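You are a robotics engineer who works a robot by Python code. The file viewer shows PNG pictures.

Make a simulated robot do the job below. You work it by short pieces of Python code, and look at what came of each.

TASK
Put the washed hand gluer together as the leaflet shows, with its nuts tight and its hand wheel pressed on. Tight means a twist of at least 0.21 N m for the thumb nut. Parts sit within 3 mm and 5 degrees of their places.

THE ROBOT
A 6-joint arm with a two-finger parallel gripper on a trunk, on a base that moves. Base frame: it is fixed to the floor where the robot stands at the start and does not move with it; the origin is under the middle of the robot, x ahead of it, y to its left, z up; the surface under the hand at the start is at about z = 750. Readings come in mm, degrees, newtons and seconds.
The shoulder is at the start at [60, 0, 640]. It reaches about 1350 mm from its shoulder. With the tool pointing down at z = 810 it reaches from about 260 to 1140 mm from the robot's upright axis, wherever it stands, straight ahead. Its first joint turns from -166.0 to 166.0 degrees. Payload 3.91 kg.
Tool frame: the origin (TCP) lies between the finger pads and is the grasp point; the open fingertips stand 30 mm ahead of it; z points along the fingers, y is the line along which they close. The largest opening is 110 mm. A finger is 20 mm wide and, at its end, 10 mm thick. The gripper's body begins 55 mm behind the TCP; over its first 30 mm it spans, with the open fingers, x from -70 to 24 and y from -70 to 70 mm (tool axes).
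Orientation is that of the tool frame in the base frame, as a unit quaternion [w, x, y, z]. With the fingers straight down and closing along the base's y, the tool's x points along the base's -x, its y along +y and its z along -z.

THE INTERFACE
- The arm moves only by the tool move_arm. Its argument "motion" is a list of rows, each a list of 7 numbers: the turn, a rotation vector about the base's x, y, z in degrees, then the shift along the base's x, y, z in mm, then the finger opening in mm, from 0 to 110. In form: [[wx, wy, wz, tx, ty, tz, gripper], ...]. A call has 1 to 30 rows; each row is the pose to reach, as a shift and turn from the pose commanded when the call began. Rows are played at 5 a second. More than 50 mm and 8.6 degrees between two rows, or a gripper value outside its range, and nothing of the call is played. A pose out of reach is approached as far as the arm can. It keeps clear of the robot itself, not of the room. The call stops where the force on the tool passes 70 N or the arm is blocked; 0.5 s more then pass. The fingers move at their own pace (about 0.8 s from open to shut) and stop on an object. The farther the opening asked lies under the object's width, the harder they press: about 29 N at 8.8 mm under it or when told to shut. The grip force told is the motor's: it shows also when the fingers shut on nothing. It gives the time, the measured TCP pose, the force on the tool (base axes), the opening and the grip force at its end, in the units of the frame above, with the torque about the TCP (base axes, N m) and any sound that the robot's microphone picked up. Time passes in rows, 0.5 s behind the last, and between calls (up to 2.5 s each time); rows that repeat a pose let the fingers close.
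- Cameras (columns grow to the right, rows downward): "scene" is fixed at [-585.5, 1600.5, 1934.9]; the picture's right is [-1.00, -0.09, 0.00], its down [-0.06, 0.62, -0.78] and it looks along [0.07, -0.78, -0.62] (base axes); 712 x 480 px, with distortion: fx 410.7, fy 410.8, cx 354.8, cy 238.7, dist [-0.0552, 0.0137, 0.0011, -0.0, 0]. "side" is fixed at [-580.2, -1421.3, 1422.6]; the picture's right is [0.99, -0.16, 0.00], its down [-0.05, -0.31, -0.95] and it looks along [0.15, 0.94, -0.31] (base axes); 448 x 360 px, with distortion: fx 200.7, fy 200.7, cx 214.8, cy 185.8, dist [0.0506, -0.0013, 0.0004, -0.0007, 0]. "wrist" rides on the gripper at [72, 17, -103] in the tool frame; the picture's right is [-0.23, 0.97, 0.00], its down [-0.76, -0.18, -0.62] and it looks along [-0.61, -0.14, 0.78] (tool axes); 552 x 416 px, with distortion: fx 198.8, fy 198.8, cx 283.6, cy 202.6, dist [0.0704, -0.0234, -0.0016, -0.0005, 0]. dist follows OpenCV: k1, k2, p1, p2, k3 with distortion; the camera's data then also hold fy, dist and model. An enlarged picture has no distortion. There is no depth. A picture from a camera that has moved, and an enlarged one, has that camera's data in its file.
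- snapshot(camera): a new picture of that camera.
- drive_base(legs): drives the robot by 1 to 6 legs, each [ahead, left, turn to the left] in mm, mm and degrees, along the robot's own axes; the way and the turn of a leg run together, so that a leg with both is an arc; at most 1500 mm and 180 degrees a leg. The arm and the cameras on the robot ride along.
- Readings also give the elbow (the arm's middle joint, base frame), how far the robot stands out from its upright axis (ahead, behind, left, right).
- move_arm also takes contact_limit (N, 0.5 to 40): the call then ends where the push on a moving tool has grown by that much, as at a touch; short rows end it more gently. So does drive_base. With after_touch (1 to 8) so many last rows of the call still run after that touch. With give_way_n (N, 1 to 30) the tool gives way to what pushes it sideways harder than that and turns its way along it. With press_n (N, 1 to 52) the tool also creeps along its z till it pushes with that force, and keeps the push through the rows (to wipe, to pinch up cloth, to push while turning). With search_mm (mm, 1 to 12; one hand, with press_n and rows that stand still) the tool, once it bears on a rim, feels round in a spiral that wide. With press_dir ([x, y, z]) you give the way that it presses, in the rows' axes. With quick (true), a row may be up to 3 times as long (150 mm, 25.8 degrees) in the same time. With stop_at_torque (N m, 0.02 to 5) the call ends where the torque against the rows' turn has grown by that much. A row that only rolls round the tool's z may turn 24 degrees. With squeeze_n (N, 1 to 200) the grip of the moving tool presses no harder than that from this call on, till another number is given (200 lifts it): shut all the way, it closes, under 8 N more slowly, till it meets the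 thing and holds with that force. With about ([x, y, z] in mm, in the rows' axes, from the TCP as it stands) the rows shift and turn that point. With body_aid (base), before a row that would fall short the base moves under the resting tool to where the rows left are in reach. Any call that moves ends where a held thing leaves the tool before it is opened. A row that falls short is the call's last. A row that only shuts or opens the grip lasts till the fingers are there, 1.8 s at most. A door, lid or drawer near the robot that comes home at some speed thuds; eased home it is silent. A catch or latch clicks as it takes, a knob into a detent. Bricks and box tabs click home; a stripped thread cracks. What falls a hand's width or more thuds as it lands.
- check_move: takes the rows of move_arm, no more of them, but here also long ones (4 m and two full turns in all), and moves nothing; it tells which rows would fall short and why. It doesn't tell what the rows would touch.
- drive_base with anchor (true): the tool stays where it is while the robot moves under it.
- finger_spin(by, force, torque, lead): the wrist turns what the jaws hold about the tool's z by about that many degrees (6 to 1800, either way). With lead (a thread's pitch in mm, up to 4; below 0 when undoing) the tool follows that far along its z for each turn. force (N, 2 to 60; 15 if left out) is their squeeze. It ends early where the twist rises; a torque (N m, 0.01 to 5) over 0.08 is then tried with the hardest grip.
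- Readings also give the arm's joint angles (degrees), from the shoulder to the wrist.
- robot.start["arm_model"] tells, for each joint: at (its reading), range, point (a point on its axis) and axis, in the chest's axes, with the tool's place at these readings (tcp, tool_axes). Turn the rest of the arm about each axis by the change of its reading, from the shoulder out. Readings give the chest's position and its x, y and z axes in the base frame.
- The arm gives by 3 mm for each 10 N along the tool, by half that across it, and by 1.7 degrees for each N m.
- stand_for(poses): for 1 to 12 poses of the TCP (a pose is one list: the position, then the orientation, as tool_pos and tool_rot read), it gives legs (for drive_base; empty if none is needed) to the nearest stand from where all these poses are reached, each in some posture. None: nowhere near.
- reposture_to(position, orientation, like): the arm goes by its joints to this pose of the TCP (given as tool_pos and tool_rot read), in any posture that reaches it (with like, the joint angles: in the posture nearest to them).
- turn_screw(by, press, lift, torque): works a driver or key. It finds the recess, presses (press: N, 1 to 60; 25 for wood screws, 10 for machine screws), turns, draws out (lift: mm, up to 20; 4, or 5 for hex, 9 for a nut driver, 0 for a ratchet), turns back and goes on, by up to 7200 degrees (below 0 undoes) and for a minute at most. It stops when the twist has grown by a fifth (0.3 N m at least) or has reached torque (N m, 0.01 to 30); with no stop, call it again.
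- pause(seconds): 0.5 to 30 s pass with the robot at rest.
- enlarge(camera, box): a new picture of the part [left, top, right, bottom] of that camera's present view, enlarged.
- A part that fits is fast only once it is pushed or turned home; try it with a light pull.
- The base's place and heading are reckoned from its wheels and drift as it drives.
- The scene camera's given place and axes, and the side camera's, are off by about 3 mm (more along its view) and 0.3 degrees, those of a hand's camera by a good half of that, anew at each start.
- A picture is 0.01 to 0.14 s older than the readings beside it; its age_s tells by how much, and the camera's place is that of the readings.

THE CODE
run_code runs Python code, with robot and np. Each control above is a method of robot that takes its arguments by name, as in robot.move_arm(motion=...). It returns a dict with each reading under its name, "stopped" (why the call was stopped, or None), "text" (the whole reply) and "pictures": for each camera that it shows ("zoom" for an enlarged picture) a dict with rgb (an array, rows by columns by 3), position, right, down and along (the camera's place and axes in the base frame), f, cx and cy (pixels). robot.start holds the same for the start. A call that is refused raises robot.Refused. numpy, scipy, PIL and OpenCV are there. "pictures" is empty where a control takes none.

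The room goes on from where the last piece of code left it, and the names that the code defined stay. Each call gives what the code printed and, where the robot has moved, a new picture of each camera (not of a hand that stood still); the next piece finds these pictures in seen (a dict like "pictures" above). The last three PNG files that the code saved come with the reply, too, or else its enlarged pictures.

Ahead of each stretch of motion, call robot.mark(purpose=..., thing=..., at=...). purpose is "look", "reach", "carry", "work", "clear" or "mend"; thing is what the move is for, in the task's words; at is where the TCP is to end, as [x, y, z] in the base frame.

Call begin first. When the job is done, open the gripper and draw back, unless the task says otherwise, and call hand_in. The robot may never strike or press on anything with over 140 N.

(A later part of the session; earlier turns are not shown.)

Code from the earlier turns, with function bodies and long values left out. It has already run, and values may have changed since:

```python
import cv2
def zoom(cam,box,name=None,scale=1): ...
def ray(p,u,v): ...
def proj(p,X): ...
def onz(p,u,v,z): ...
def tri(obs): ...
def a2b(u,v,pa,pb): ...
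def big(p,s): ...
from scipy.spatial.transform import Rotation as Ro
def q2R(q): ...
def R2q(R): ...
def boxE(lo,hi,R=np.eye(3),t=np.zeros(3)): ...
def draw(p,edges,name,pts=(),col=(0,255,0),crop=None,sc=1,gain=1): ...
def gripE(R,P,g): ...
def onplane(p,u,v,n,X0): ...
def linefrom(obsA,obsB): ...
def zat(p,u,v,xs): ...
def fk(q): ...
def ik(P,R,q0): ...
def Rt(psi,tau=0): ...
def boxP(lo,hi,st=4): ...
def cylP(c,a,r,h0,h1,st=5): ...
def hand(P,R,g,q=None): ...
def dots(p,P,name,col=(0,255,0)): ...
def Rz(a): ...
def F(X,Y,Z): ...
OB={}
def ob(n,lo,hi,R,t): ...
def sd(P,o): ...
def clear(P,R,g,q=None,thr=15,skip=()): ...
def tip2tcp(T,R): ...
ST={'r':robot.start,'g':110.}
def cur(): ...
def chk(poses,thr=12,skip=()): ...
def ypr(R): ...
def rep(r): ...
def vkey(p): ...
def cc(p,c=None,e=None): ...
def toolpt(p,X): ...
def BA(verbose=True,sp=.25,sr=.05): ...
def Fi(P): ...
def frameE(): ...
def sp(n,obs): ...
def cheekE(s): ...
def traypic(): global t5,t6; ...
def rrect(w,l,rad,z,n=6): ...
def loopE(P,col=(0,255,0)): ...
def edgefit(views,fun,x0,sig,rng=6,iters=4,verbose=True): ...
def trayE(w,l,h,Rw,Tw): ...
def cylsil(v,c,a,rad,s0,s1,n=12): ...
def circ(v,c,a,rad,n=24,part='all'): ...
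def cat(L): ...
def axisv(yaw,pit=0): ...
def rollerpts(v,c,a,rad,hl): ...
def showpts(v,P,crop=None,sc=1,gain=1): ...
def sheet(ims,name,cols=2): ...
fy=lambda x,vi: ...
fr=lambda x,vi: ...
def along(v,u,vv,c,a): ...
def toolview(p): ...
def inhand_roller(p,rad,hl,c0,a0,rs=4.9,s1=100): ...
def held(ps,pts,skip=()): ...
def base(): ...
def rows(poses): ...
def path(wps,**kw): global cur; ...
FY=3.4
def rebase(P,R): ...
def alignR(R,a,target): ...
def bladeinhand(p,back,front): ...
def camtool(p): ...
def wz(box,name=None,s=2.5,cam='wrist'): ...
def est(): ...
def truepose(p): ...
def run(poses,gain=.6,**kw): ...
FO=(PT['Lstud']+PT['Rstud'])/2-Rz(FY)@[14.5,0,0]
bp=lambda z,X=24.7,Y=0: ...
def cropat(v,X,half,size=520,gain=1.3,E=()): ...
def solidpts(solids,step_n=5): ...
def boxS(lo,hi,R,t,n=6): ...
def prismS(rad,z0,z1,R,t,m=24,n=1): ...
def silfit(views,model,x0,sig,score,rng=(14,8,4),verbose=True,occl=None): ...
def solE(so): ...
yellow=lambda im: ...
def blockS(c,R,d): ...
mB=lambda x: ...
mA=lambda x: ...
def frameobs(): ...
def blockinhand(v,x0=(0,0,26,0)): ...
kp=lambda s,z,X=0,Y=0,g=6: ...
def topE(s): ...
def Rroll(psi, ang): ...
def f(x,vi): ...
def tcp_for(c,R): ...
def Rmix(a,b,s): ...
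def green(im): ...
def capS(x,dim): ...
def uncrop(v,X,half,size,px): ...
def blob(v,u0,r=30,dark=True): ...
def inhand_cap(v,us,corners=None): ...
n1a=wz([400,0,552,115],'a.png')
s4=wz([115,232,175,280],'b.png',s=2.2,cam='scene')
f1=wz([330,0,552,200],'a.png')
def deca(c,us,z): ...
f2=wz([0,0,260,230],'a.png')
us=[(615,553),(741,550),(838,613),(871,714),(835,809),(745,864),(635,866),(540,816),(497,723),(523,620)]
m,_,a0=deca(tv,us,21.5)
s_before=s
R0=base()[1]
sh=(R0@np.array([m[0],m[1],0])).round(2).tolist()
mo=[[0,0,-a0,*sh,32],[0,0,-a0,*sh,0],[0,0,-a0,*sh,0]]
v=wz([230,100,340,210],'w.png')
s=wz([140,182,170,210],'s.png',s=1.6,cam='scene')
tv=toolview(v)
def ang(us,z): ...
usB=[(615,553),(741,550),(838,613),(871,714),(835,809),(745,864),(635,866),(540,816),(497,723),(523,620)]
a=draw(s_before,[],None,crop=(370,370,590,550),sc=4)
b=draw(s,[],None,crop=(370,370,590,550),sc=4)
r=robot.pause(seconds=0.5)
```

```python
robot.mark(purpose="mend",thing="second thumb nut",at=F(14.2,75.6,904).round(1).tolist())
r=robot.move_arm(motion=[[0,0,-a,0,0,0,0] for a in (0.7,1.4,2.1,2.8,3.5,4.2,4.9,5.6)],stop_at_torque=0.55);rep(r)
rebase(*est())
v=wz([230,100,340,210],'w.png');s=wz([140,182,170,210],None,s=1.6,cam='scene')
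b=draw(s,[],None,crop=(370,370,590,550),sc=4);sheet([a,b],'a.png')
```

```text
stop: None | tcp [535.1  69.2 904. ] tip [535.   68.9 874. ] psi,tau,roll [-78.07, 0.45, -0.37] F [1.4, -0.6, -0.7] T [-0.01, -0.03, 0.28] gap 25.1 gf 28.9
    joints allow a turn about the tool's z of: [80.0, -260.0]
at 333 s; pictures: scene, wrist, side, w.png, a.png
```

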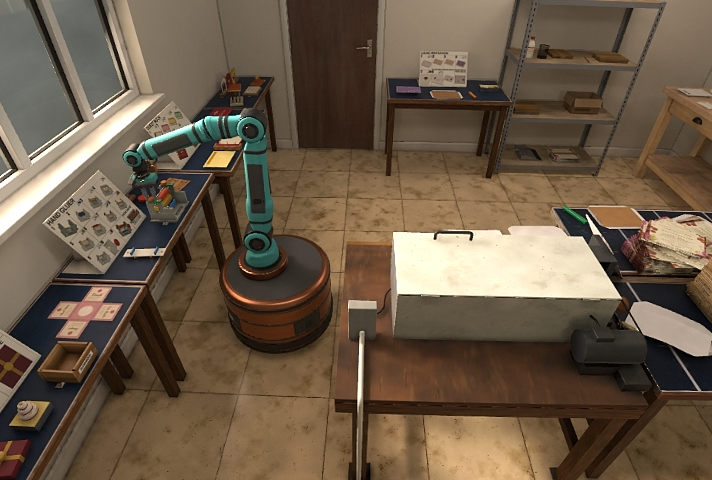

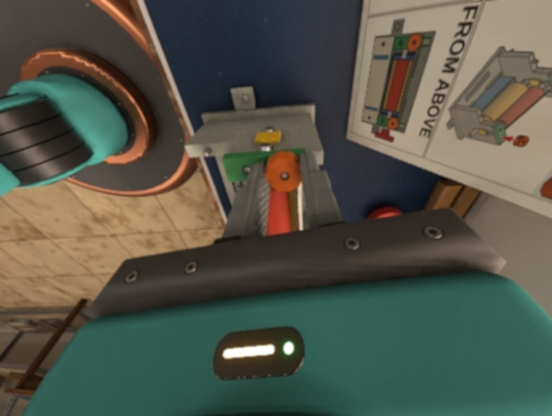

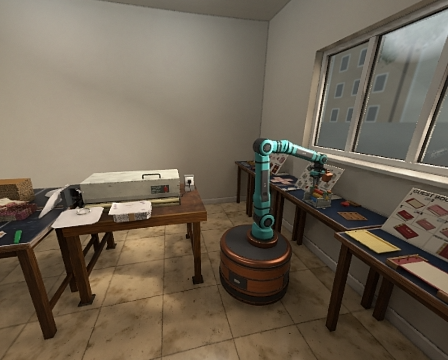

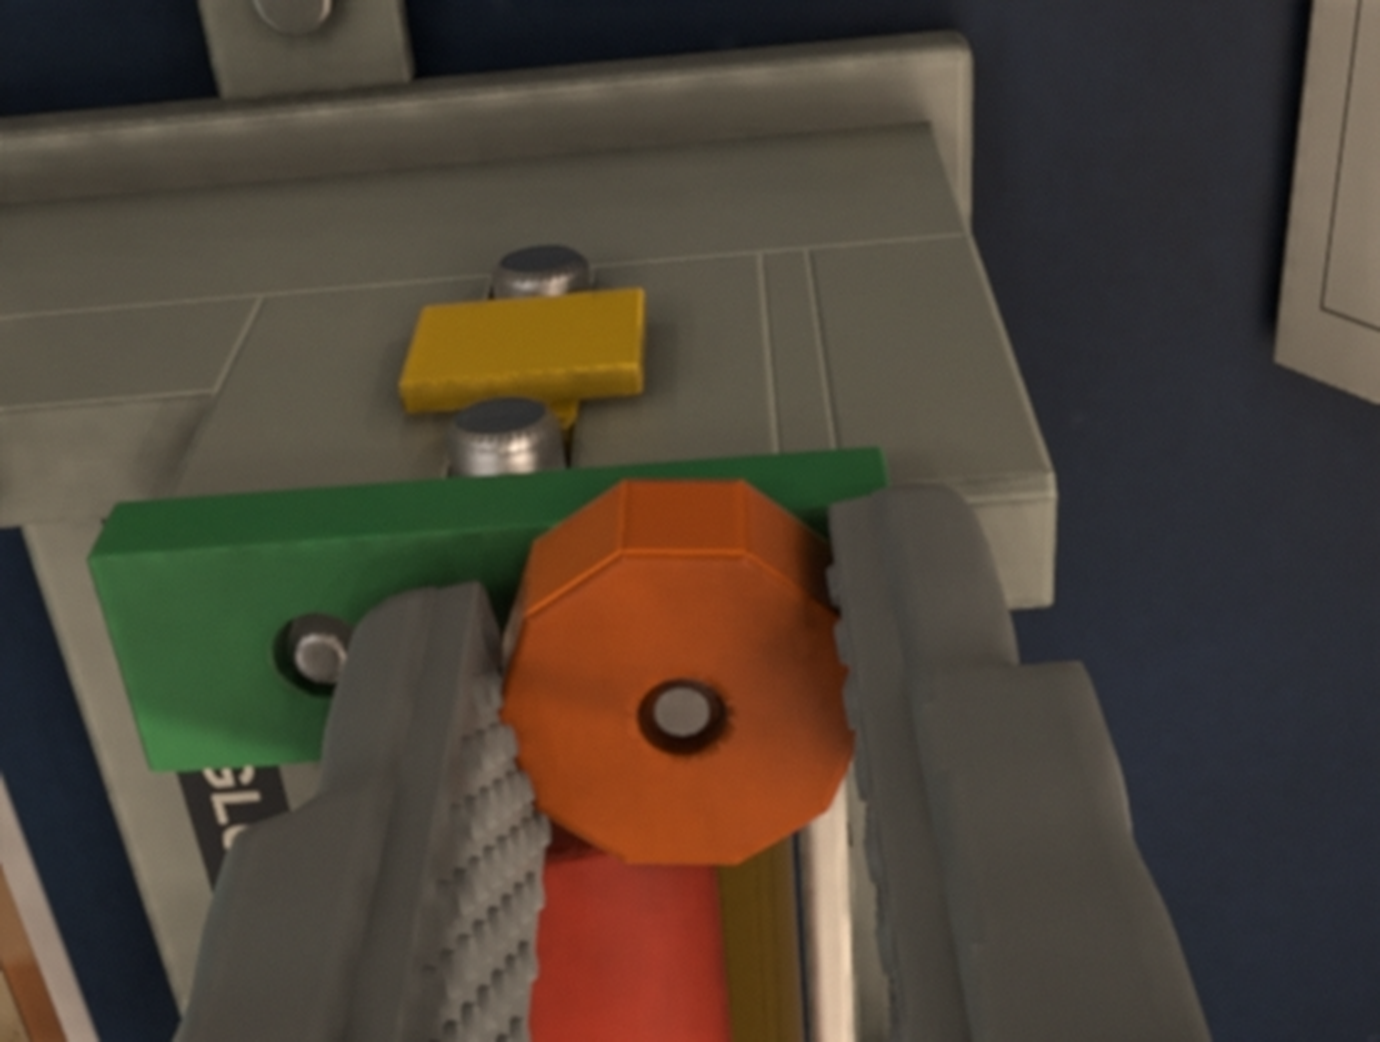

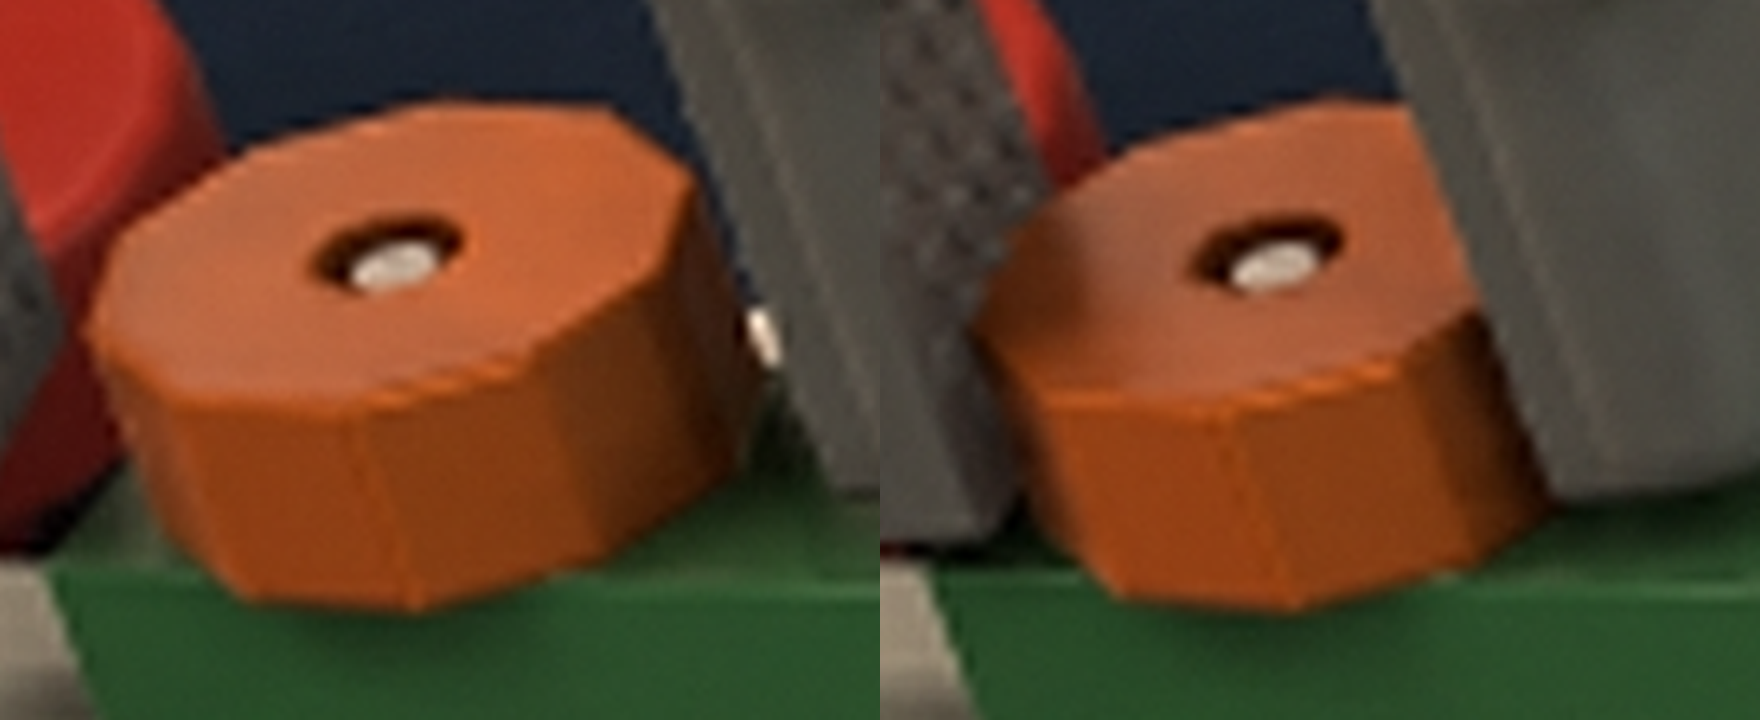

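```python
src=np.array([(498,372),(586,315),(706,239),(776,876),(845,814),(941,729)],float);dst=np.array([(14.5,-76),(-14.5,-76),(-57,-76),(14.5,76),(-14.5,76),(-57,76)],float)
H,_=cv2.findHomography(src,dst);hp=lambda p:cv2.perspectiveTransform(np.array([p],float),H)[0].round(1).tolist()
print('res',hp(src))
print('table',hp([(617,240),(752,152),(1008,718),(900,811)]),'fence',hp([(689,349),(794,278),(803,297),(699,369)]))
print('wheel',hp([(359,229),(539,125),(566,178),(391,281)]),'hub',hp([(440,257),(523,206),(547,253),(468,301)]))
S4=cc(s4)
for nm,obs in (('far hole',[(cc(n1a),1079,870),(S4,396,458),(cc(f1),447,998)]),('near hole',[(cc(f2),176,486),(S4,1165,435)]),('c1',[(cc(n1a),835,1024),(S4,385,381)]),('c2',[(cc(n1a),1270,902),(S4,290,540),(cc(f1),594,1017)]),('c3',[(cc(f2),147,253),(S4,1189,514)])):
    print(nm,tri(obs))
for z in (766,767,768):
    Q=np.array([onz(S4,*u,z) for u in ((385,381),(1264,357),(1189,514),(290,540),(396,458),(1165,435))]);d=Q[4]-Q[5]
    print(z,Q[:4].mean(0),Q[4:].mean(0),np.linalg.norm(Q[0]-Q[1]).round(1),np.linalg.norm(Q[0]-Q[3]).round(1),np.linalg.norm(Q[1]-Q[2]).round(1),np.linalg.norm(d).round(1),np.degrees(np.arctan2(d[1],d[0])).round(2))
c=cc(n1a);Tp=onz(c,835,1024,767);o,d=ray(c,813,1016);t=((Tp-o)[:2]@d[:2])/(d[:2]@d[:2]);print('thick',Tp-(o+t*d))
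```

```text
res [[14.5, -75.9], [-14.6, -76.1], [-57.0, -76.0], [14.5, 76.1], [-14.4, 75.9], [-57.0, 76.0]]
table [[-32.5, -87.2], [-82.1, -88.1], [-81.1, 88.5], [-31.4, 87.2]] fence [[-37.3, -55.4], [-77.3, -55.4], [-77.4, -49.9], [-37.3, -49.7]]
wheel [[28.0, -118.2], [-27.4, -118.6], [-27.4, -105.4], [27.4, -105.4]] hub [[13.3, -104.5], [-13.0, -104.9], [-12.9, -93.1], [12.4, -93.1]]
far hole (array([544.3, 338.2, 766. ]), [0.66, 1.18, 0.53])
near hole (array([393.9, 317.1, 768. ]), [0.4, 0.4])
c1 (array([559.8, 315.5, 766.4]), [0.72, 0.72])
c2 (array([552.3, 364.4, 766.3]), [0.49, 0.6, 0.15])
c3 (array([378.6, 338.9, 767. ]), [0.44, 0.44])
766 [470.1 326.7 766. ] [470.6 326.5 766. ] 176.2 49.5 49.3 152.3 8.37
767 [469.2 327.8 767. ] [469.7 327.6 767. ] 176.0 49.5 49.2 152.1 8.37
768 [468.3 328.9 768. ] [468.8 328.7 768. ] 175.9 49.5 49.2 152.0 8.37
thick [ 0.  -0.   3.8]
at 333 s; pictures: none, as the robot has not moved
```

```python
ob('nutL',[0.5,62,871],[28.5,90,883.5],Rz(FY),FO)
ft=np.array([469.2,327.7,0]);Rf=Rt(8.3,0)
ob('feed',[-88,-25,762],[88,25,767],Rz(8.3),ft);ob('fence',[50,-20,767],[56,20,782],Rz(8.3),ft);ob('fence2',[-56,-20,767],[-50,20,782],Rz(8.3),ft)
P0,R0=base();ST['g']=42
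wps=[(P0+[0,0,32],R0,42),(P0+[-22,100,28],Rmix(R0,Rf,.4),56),(ft+[2,-18,865],Rmix(R0,Rf,.97),68),(ft+[0,0,832],Rf,68),(ft+[0,0,791.8],Rf,68)]
chk(path(wps,blend=18,n=80,ease=False)[4:],thr=25)
ps=path(wps,v=42,blend=18);ps.insert(-1,((ps[-2][0]*.3+ps[-1][0]*.7),Rf,68))
print([ (p-P0).round(0).tolist() for p,_,_ in ps[:3]],[p.round(0).tolist() for p,_,_ in ps[-5:]])
Rq=Rt(93.4,0);print(clear(F(-57,0,858),Rq,49,thr=20),clear(F(-58,0,858),Rq,54,thr=8))
```

```text
rows 76 q end [-38.6  -1.6   0.  122.   -0.   59.6  30.3] near {'fing/nutL': (20.0, 0), 'fing/feed': (9.0, 75), 'fing/table': (11.8, 75)}
[[-0.0, 0.0, 20.0], [-3.0, 16.0, 31.0], [-8.0, 38.0, 30.0]] [[472.0, 306.0, 866.0], [470.0, 324.0, 835.0], [469.0, 328.0, 806.0], [469.0, 328.0, 796.0], [469.0, 328.0, 792.0]]
{'fing/yel': 7.4, 'fing/yel2': 14.1, 'fing/red': 5.5, 'fing/red2': 11.5, 'fing/red3': 10.5} {'fing/yel': 6.0, 'fing/red': 4.0}
at 333 s; pictures: none, as the robot has not moved
```

```python
robot.mark(purpose="clear",thing="second thumb nut",at=(P0+[0,0,32]).round(1).tolist())
r=run([(P0,R0,42)])
robot.mark(purpose="reach",thing="feed table",at=[469.2,327.7,791.8])
r=run(ps)
v=wz([150,0,420,220],'w.png');vf=v;s=wz([115,232,175,280],'s.png',s=2.2,cam='scene')
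```

```text
stop: None | tcp [535.   69.3 904. ] tip [534.9  68.9 874. ] psi,tau,roll [-78.72, 0.61, -0.39] F [0.6, -0.7, -0.5] T [0.0, 0.02, -0.02] gap 42.1 gf 0.0
    mean force: [0.48, -0.16, 0.01] / joints allow a turn about the tool's z of: [80.0, -260.0]
   est [535.8  69.  904.6] frame [ 14.8  75.6 904.6] [-78.73, 0.53, -0.5] err [-0.4 -1.2 -0. ]
stop: None | tcp [468.4 327.9 791.3] tip [468.4 328.  761.3] psi,tau,roll [7.68, 0.02, 0.23] F [-0.9, 0.0, -0.2] T [-0.02, 0.01, 0.01] gap 67.8 gf 0.1
    joints allow a turn about the tool's z of: [140.0, -200.0]
   est [467.7 327.7 791.3] frame [-37.8 337.9 791.3] [7.68, -0.02, 0.23] err [-1.5  0.  -0.5]
at 338 s; pictures: scene, wrist, side, w.png, s.png
```

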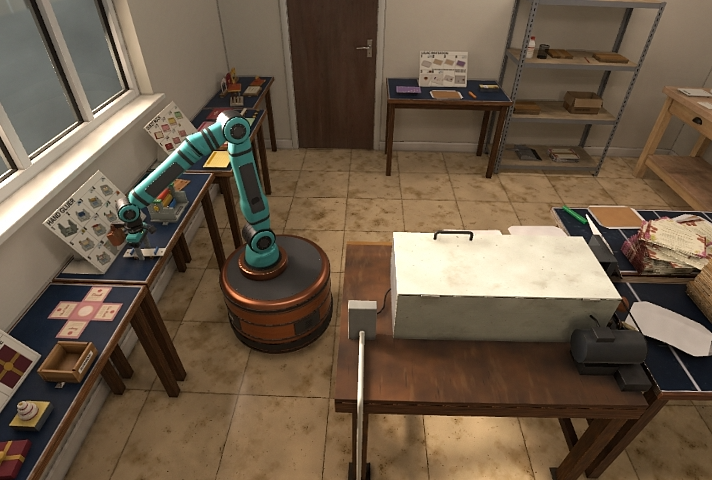

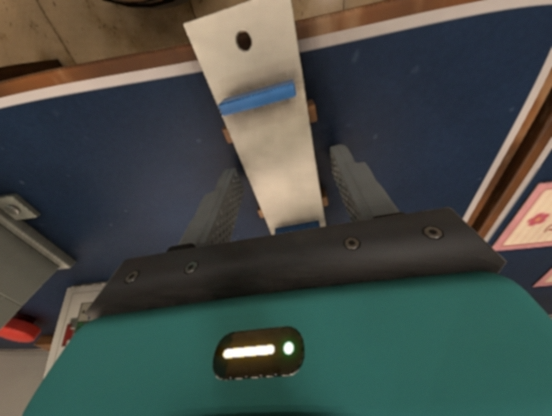

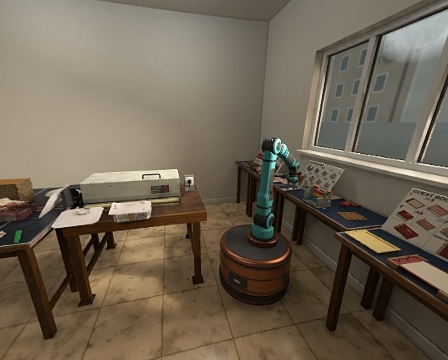

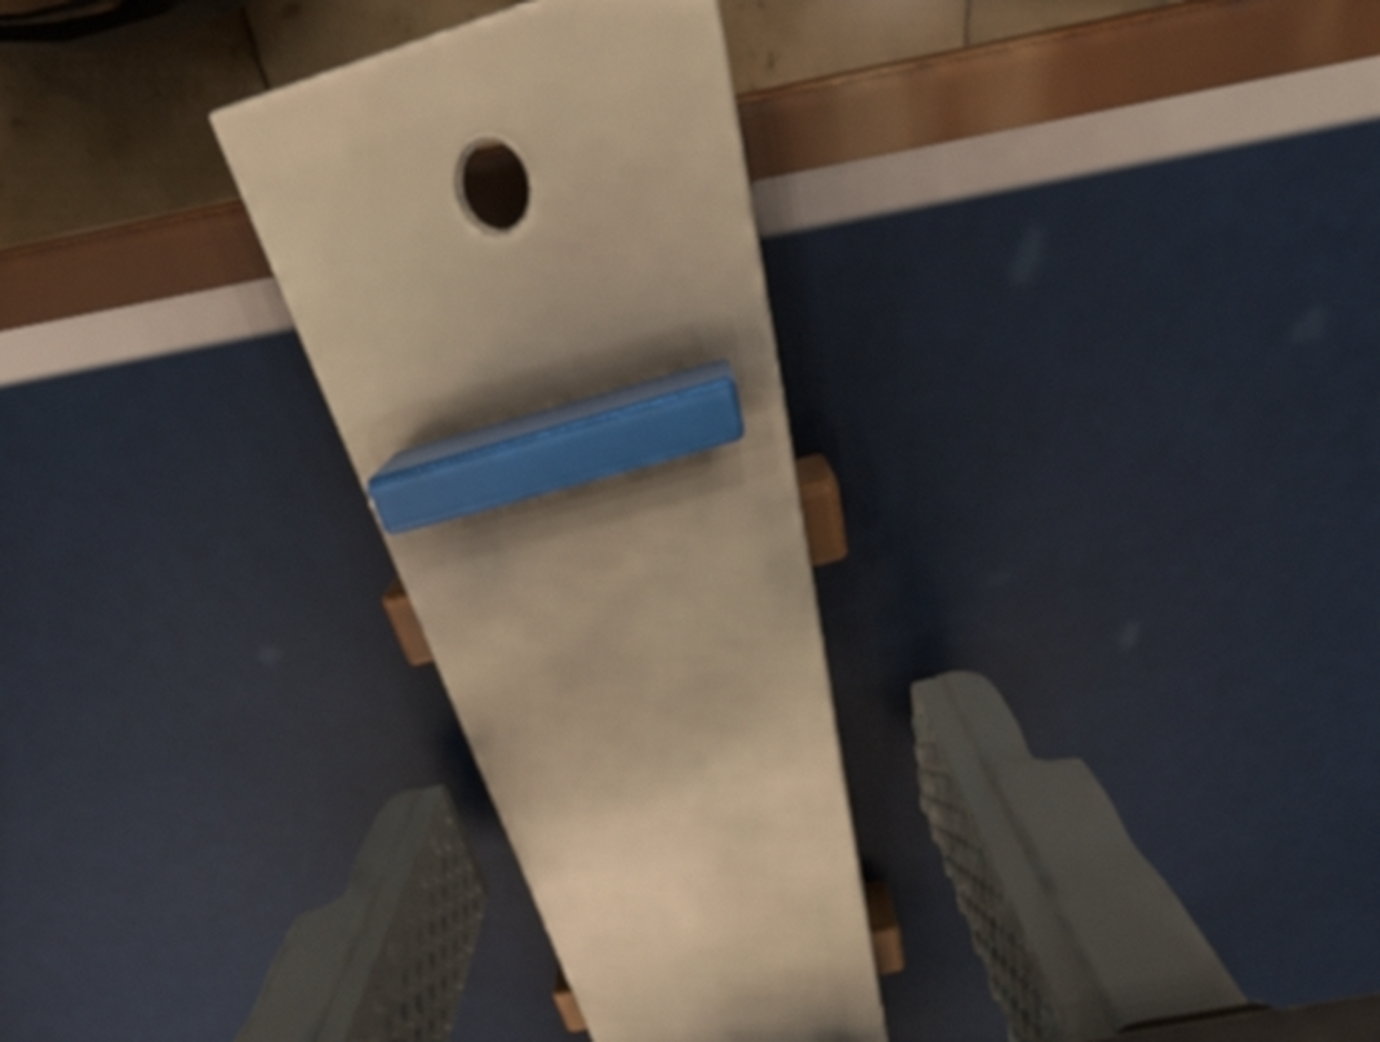

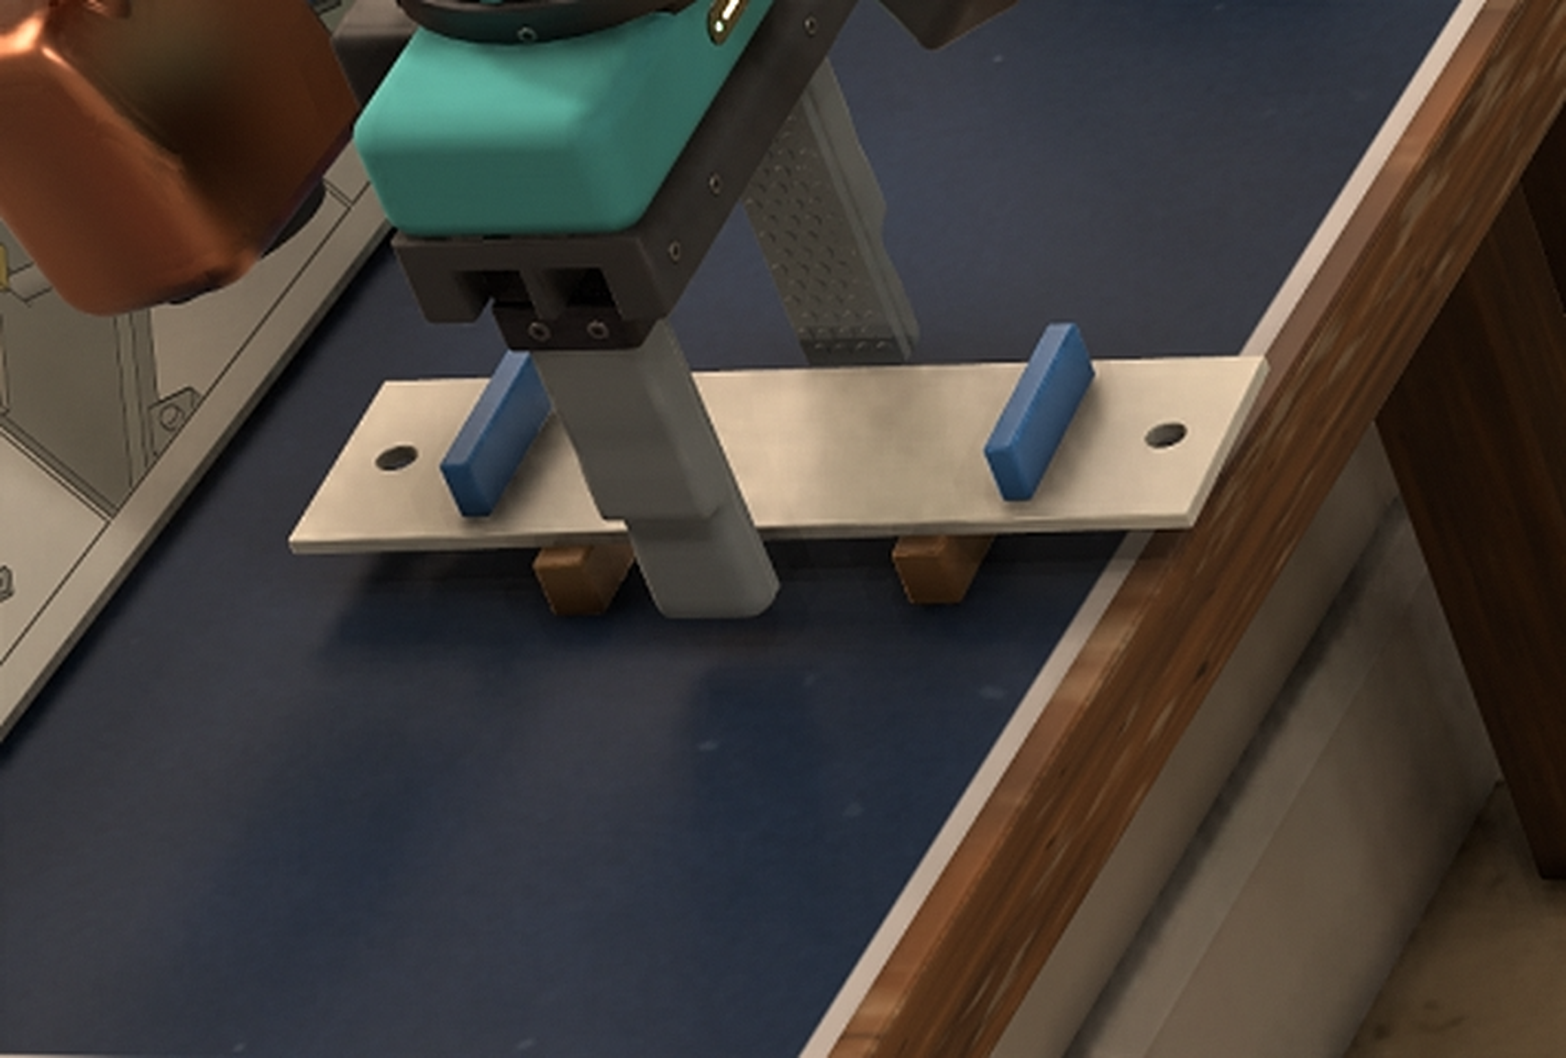

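```python
def platefit(v,x0):
    tv=toolview(v)
    def f(x,vi):
        Rm=Ro.from_euler('zy',[x[3],x[4]],degrees=True).as_matrix();t=x[:3];out=[]
        s_=np.linspace(-25,42,12);s2_=np.linspace(62,84,5)
        for sy in(1,-1):
            xs=np.r_[s_,s2_];out.append((np.c_[xs,np.full(len(xs),sy*25.),np.zeros(len(xs))]@Rm.T+t,np.tile(Rm[:,0],(len(xs),1))))
        ys=np.linspace(-22,20,8);out.append((np.c_[np.full(8,88.),ys,np.zeros(8)]@Rm.T+t,np.tile(Rm[:,1],(8,1))))
        th=np.arange(12)*np.pi/6;out.append((np.c_[76+3.75*np.cos(th),3.75*np.sin(th),0*th]@Rm.T+t,np.c_[-np.sin(th),np.cos(th),0*th]@Rm.T))
        return cat(out)
    x=edgefit([tv],f,np.array(x0,float),[3,3,3,2,.3],rng=18,verbose=False);x=edgefit([tv],f,x,[3,3,3,2,.3],rng=6)
    showpts(tv,f(x,0)[0]).save('a.png');return x
tv=toolview(v);print([onz(tv,*u,24.5) for u in((493,186),(210,116),(718,0),(590,1035),(886,1035))])
xp=platefit(v,[-1.5,0,24.5,-.6,0])
```

```text
[array([75.1, -2.5, 24.5]), array([ 86.4, -27.6,  24.5]), array([83.2, 22.4, 24.5]), array([-39.3, -26.1,  24.5]), array([-51. ,  24.2,  24.5])]
[-0.87, -1.47, 24.1, -0.82, -0.19] sd [0.06, 0.08, 0.28, 0.08, 0.25] rms px 1.19 n 55
at 338 s; pictures: a.png
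```

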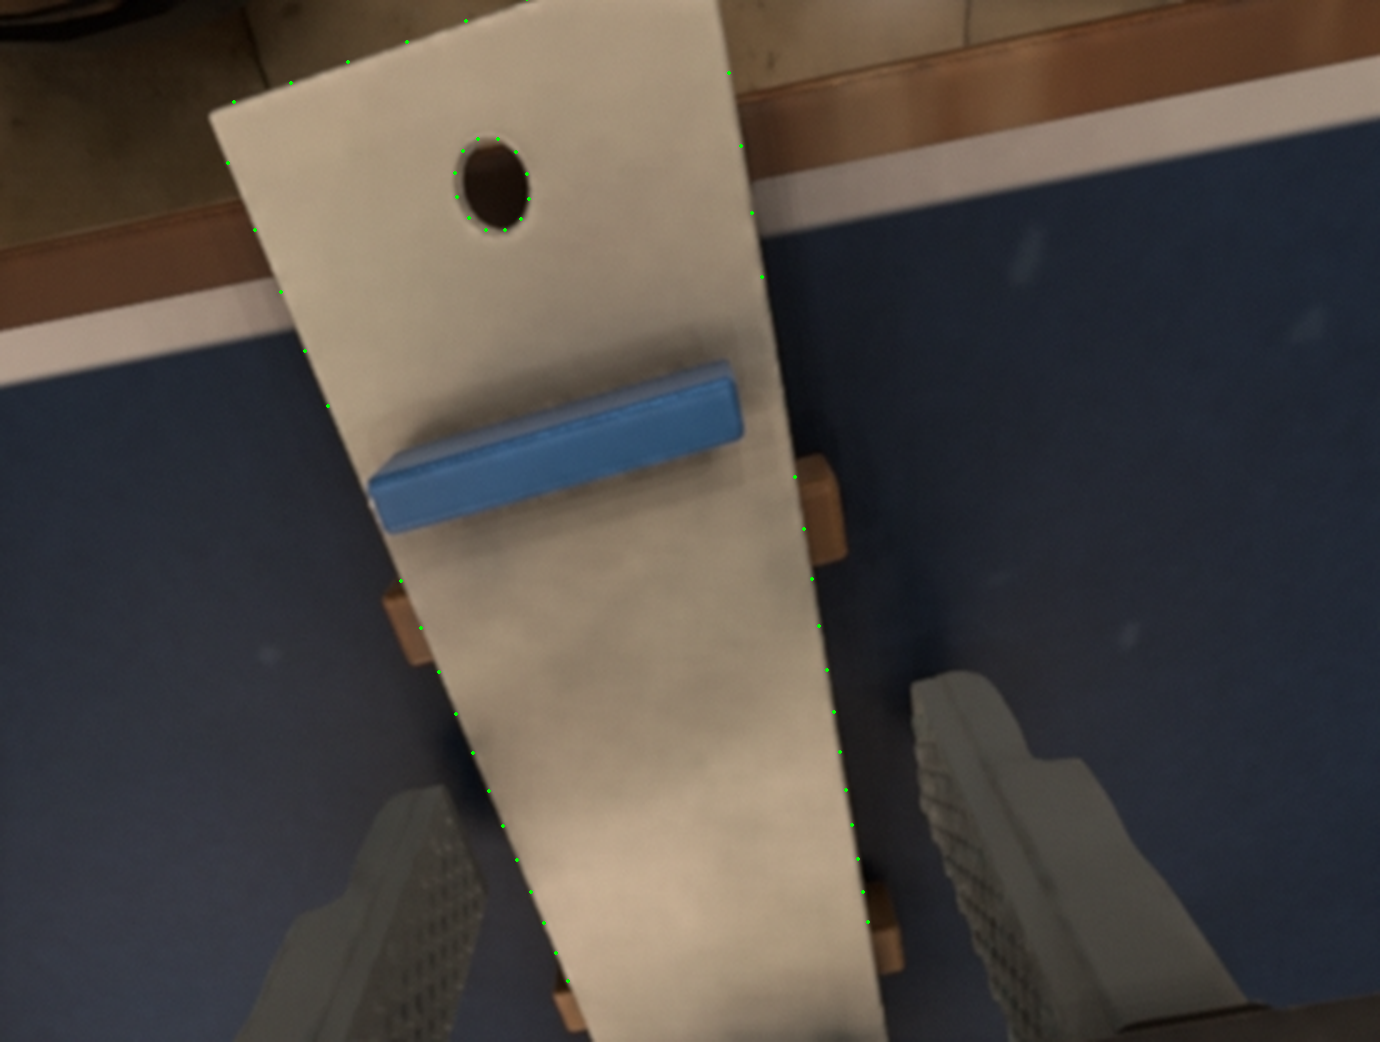

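```python
P0,R0=base();P1=P0+R0@np.array([-0.8,-1.4,0]);R1=Rz(0.8)@R0
r=run([(P1,R1,62),(P1,R1,55),(P1,R1,38),(P1,R1,38)])
v=wz([150,0,420,220],None);xp=platefit(v,[0,0,24.3,0,0])
```

```text
stop: None | tcp [470.  325.8 791.1] tip [469.9 325.8 761.1] psi,tau,roll [8.72, -0.23, 0.02] F [0.4, 0.0, 0.1] T [-0.02, -0.02, 0.02] gap 49.1 gf 29.0
    mean force: [0.16, 0.02, 0.06] / joints allow a turn about the tool's z of: [140.0, -200.0]
   est [469.9 324.8 791.7] frame [-35.8 334.9 791.7] [8.76, -0.23, 0.04] err [ 0.6 -1.6  0.2]
[0.86, 0.0, 24.35, 0.25, 0.0] sd [0.07, 0.08, 0.3, 0.08, 0.24] rms px 1.36 n 54
at 339 s; pictures: scene, wrist, side, a.png
```

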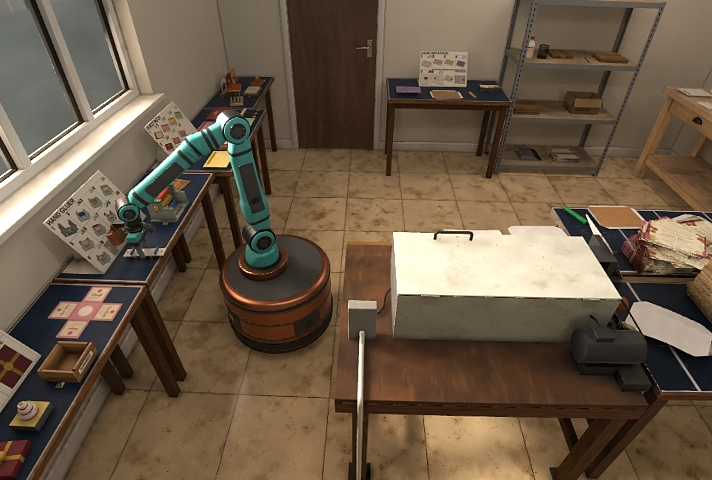

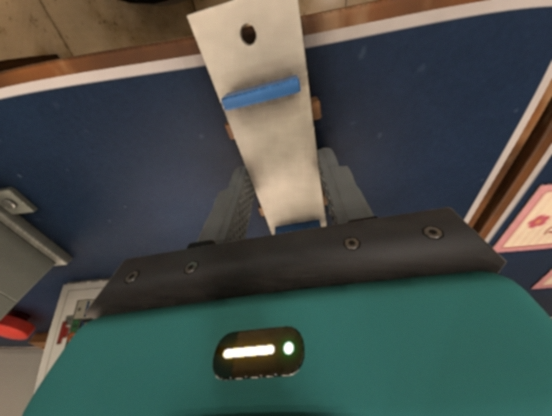

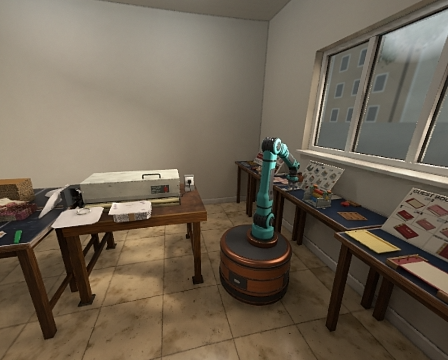

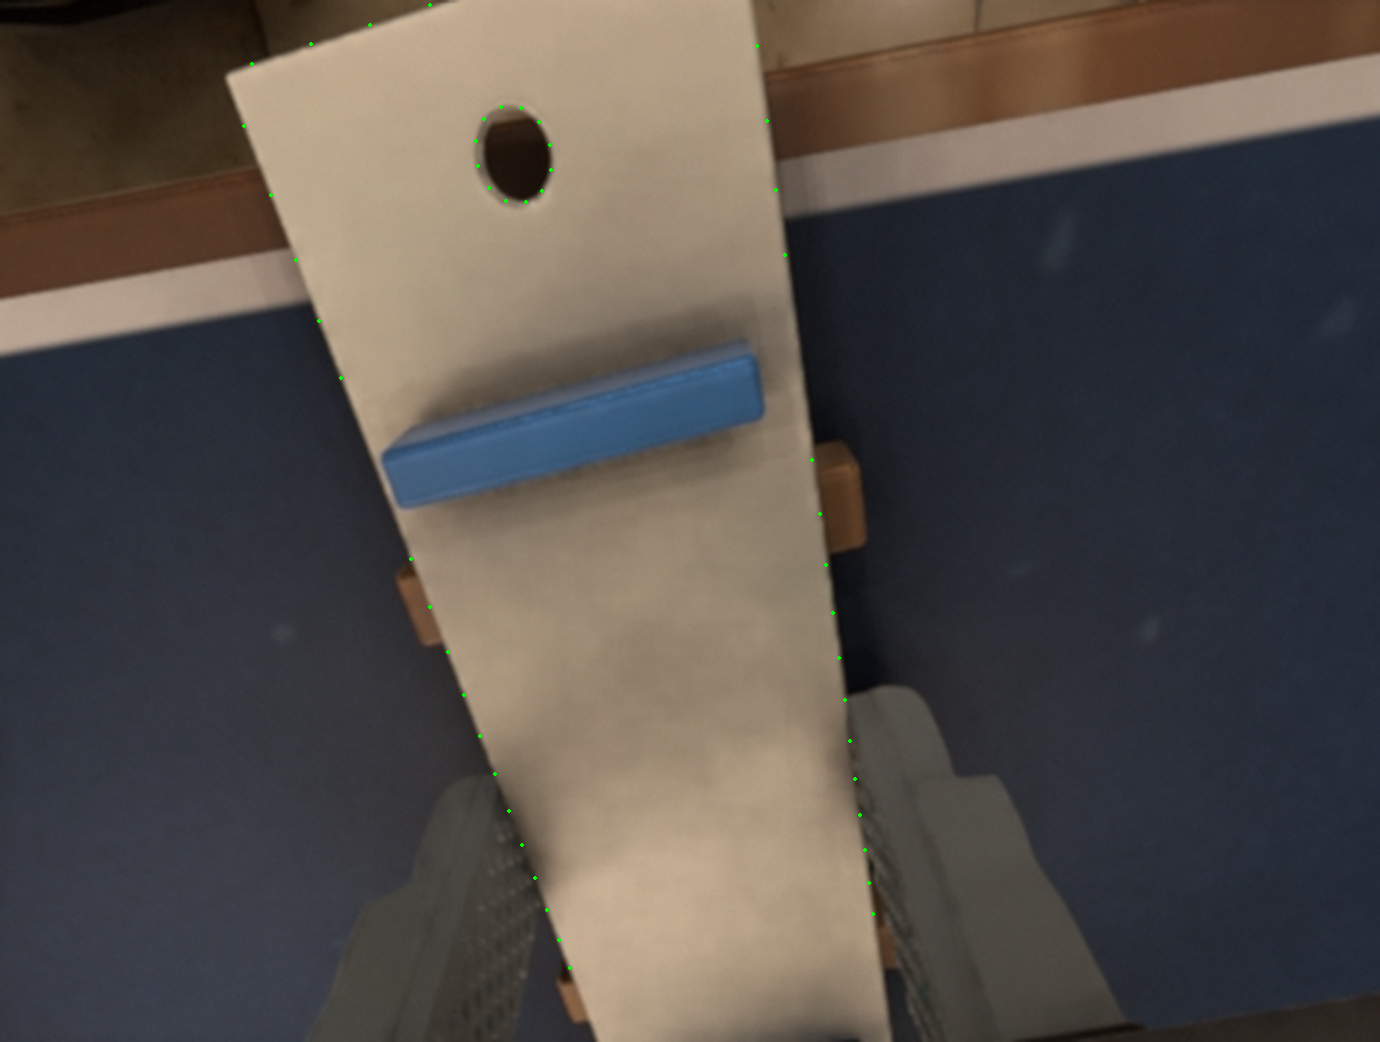

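```python
for k in('feed','fence','fence2'): OB.pop(k,None)
fc=np.array([0.86,0.0,28.3]);Rq=Rt(93.4+0.2,0)
pts=np.vstack([boxP([-87.2,-25,24.3],[88.9,25,28.3],3),boxP([51,-20,10],[57,20,24],3),boxP([-55,-20,10],[-49,20,24],3)])
P0,R0=base();hov=F(-60.5,0,843)-Rq@fc
wps=[(P0+[0,0,30],R0,38),(np.array([455,245,880.]),Rmix(R0,Rq,.55),38),(F(-74,135,898),Rq,38),(F(-69,10,896),Rq,38),(hov+Rz(FY)@[-3,0,14],Rq,38),(hov,Rq,38)]
dense=path(wps,blend=18,n=90,ease=False);chk([(a,b,49) for a,b,c in dense],thr=20,skip=('table',));held(dense[:-6],pts,skip=('table',));held(dense[-6:],pts,skip=('table',))
ps=path(wps,v=38,w=7.5,blend=18);print(len(ps),robot.check_move(motion=rows(ps))['text'][:200])
```

```text
rows 90 q end [  1.5 -16.5   0.  126.7  -0.   69.8 -95.1] near {'fing/capL': (5.4, 78), 'fing/cheekL': (7.5, 77), 'fing/pinL': (19.2, 77), 'fing/red': (12.9, 89), 'fing/red3': (14.6, 89), 'fing/yel': (18.6, 89)}
held near {'cheekL': (14.6, 83), 'capL': (13.5, 83), 'capR': (13.0, 83), 'cheekR': (14.5, 83)}
held near {'cheekL': (4.7, 5), 'cheekR': (4.2, 5), 'capR': (7.9, 3), 'capL': (8.5, 3), 'pinL': (20.7, 4), 'pinR': (20.2, 4), 'feedpinL': (6.0, 5), 'feedpinR': (6.0, 5), 'stepL': (14.0, 5), 'stepR': (14.0, 5), 'red': (24.3, 5)}
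18 every row is in reach
at 339 s; pictures: scene, wrist, side
```

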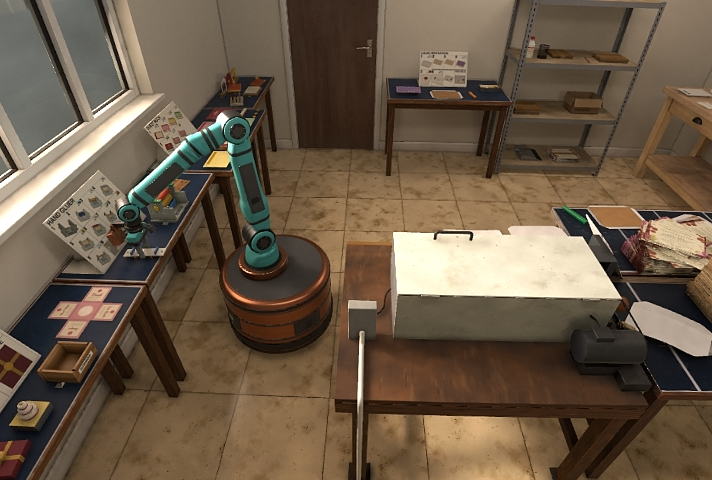

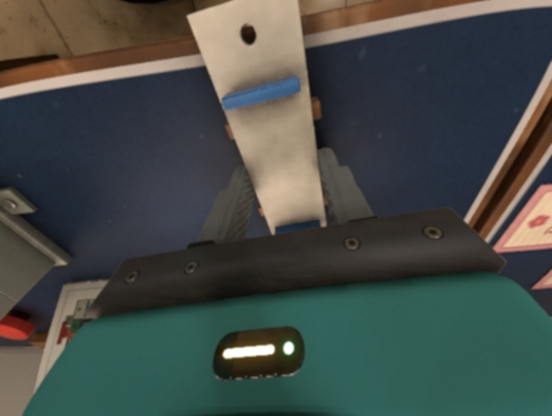

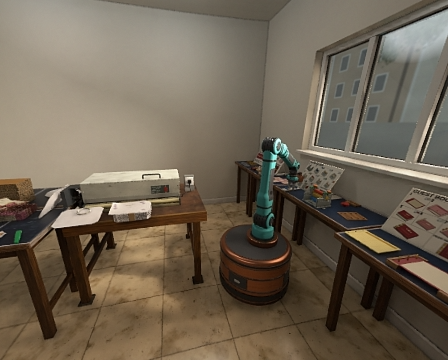

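```python
wps=[(P0+[0,0,30],R0,38),(np.array([448,245,878.]),Rmix(R0,Rq,.55),38),(F(-88,135,896),Rq,38),(F(-82,15,894),Rq,38),(hov+Rz(FY)@[-5,0,12],Rq,38),(hov,Rq,38)]
dense=path(wps,blend=18,n=90,ease=False);chk([(a,b,49) for a,b,c in dense],thr=20,skip=('table',));held(dense[:-6],pts,skip=('table',))
ps=path(wps,v=38,w=7.5,blend=18)
robot.mark(purpose="carry",thing="feed table",at=(F(-57,0,829.5)-Rq@fc).round(1).tolist())
r=run(ps)
v=wz([150,0,420,220],'w.png');s=wz([150,185,195,222],'s.png',s=2,cam='scene')
```

```text
rows 90 q end [  1.5 -16.5   0.  126.7  -0.   69.8 -95.1] near {'fing/capL': (18.6, 78), 'fing/cheekL': (19.1, 77), 'fing/red': (12.9, 89), 'fing/red3': (14.6, 89), 'fing/yel': (18.6, 89)}
held near {'cheekR': (24.7, 83), 'capR': (24.4, 83), 'capL': (24.9, 83)}
stop: None | tcp [464.8 -10.6 872.7] tip [464.7 -10.6 842.7] psi,tau,roll [93.56, -0.07, 0.25] F [-0.6, -0.4, -1.3] T [-0.01, 0.02, 0.0] gap 49.1 gf 28.8
    joints allow a turn about the tool's z of: [260.0, -70.0]
   est [465.3 -10.2 872.6] frame [-60.3   0.6 872.6] [93.58, -0.01, 0.21] err [ 0.3 -0.2  1.3]
at 344 s; pictures: scene, wrist, side, w.png, s.png
```

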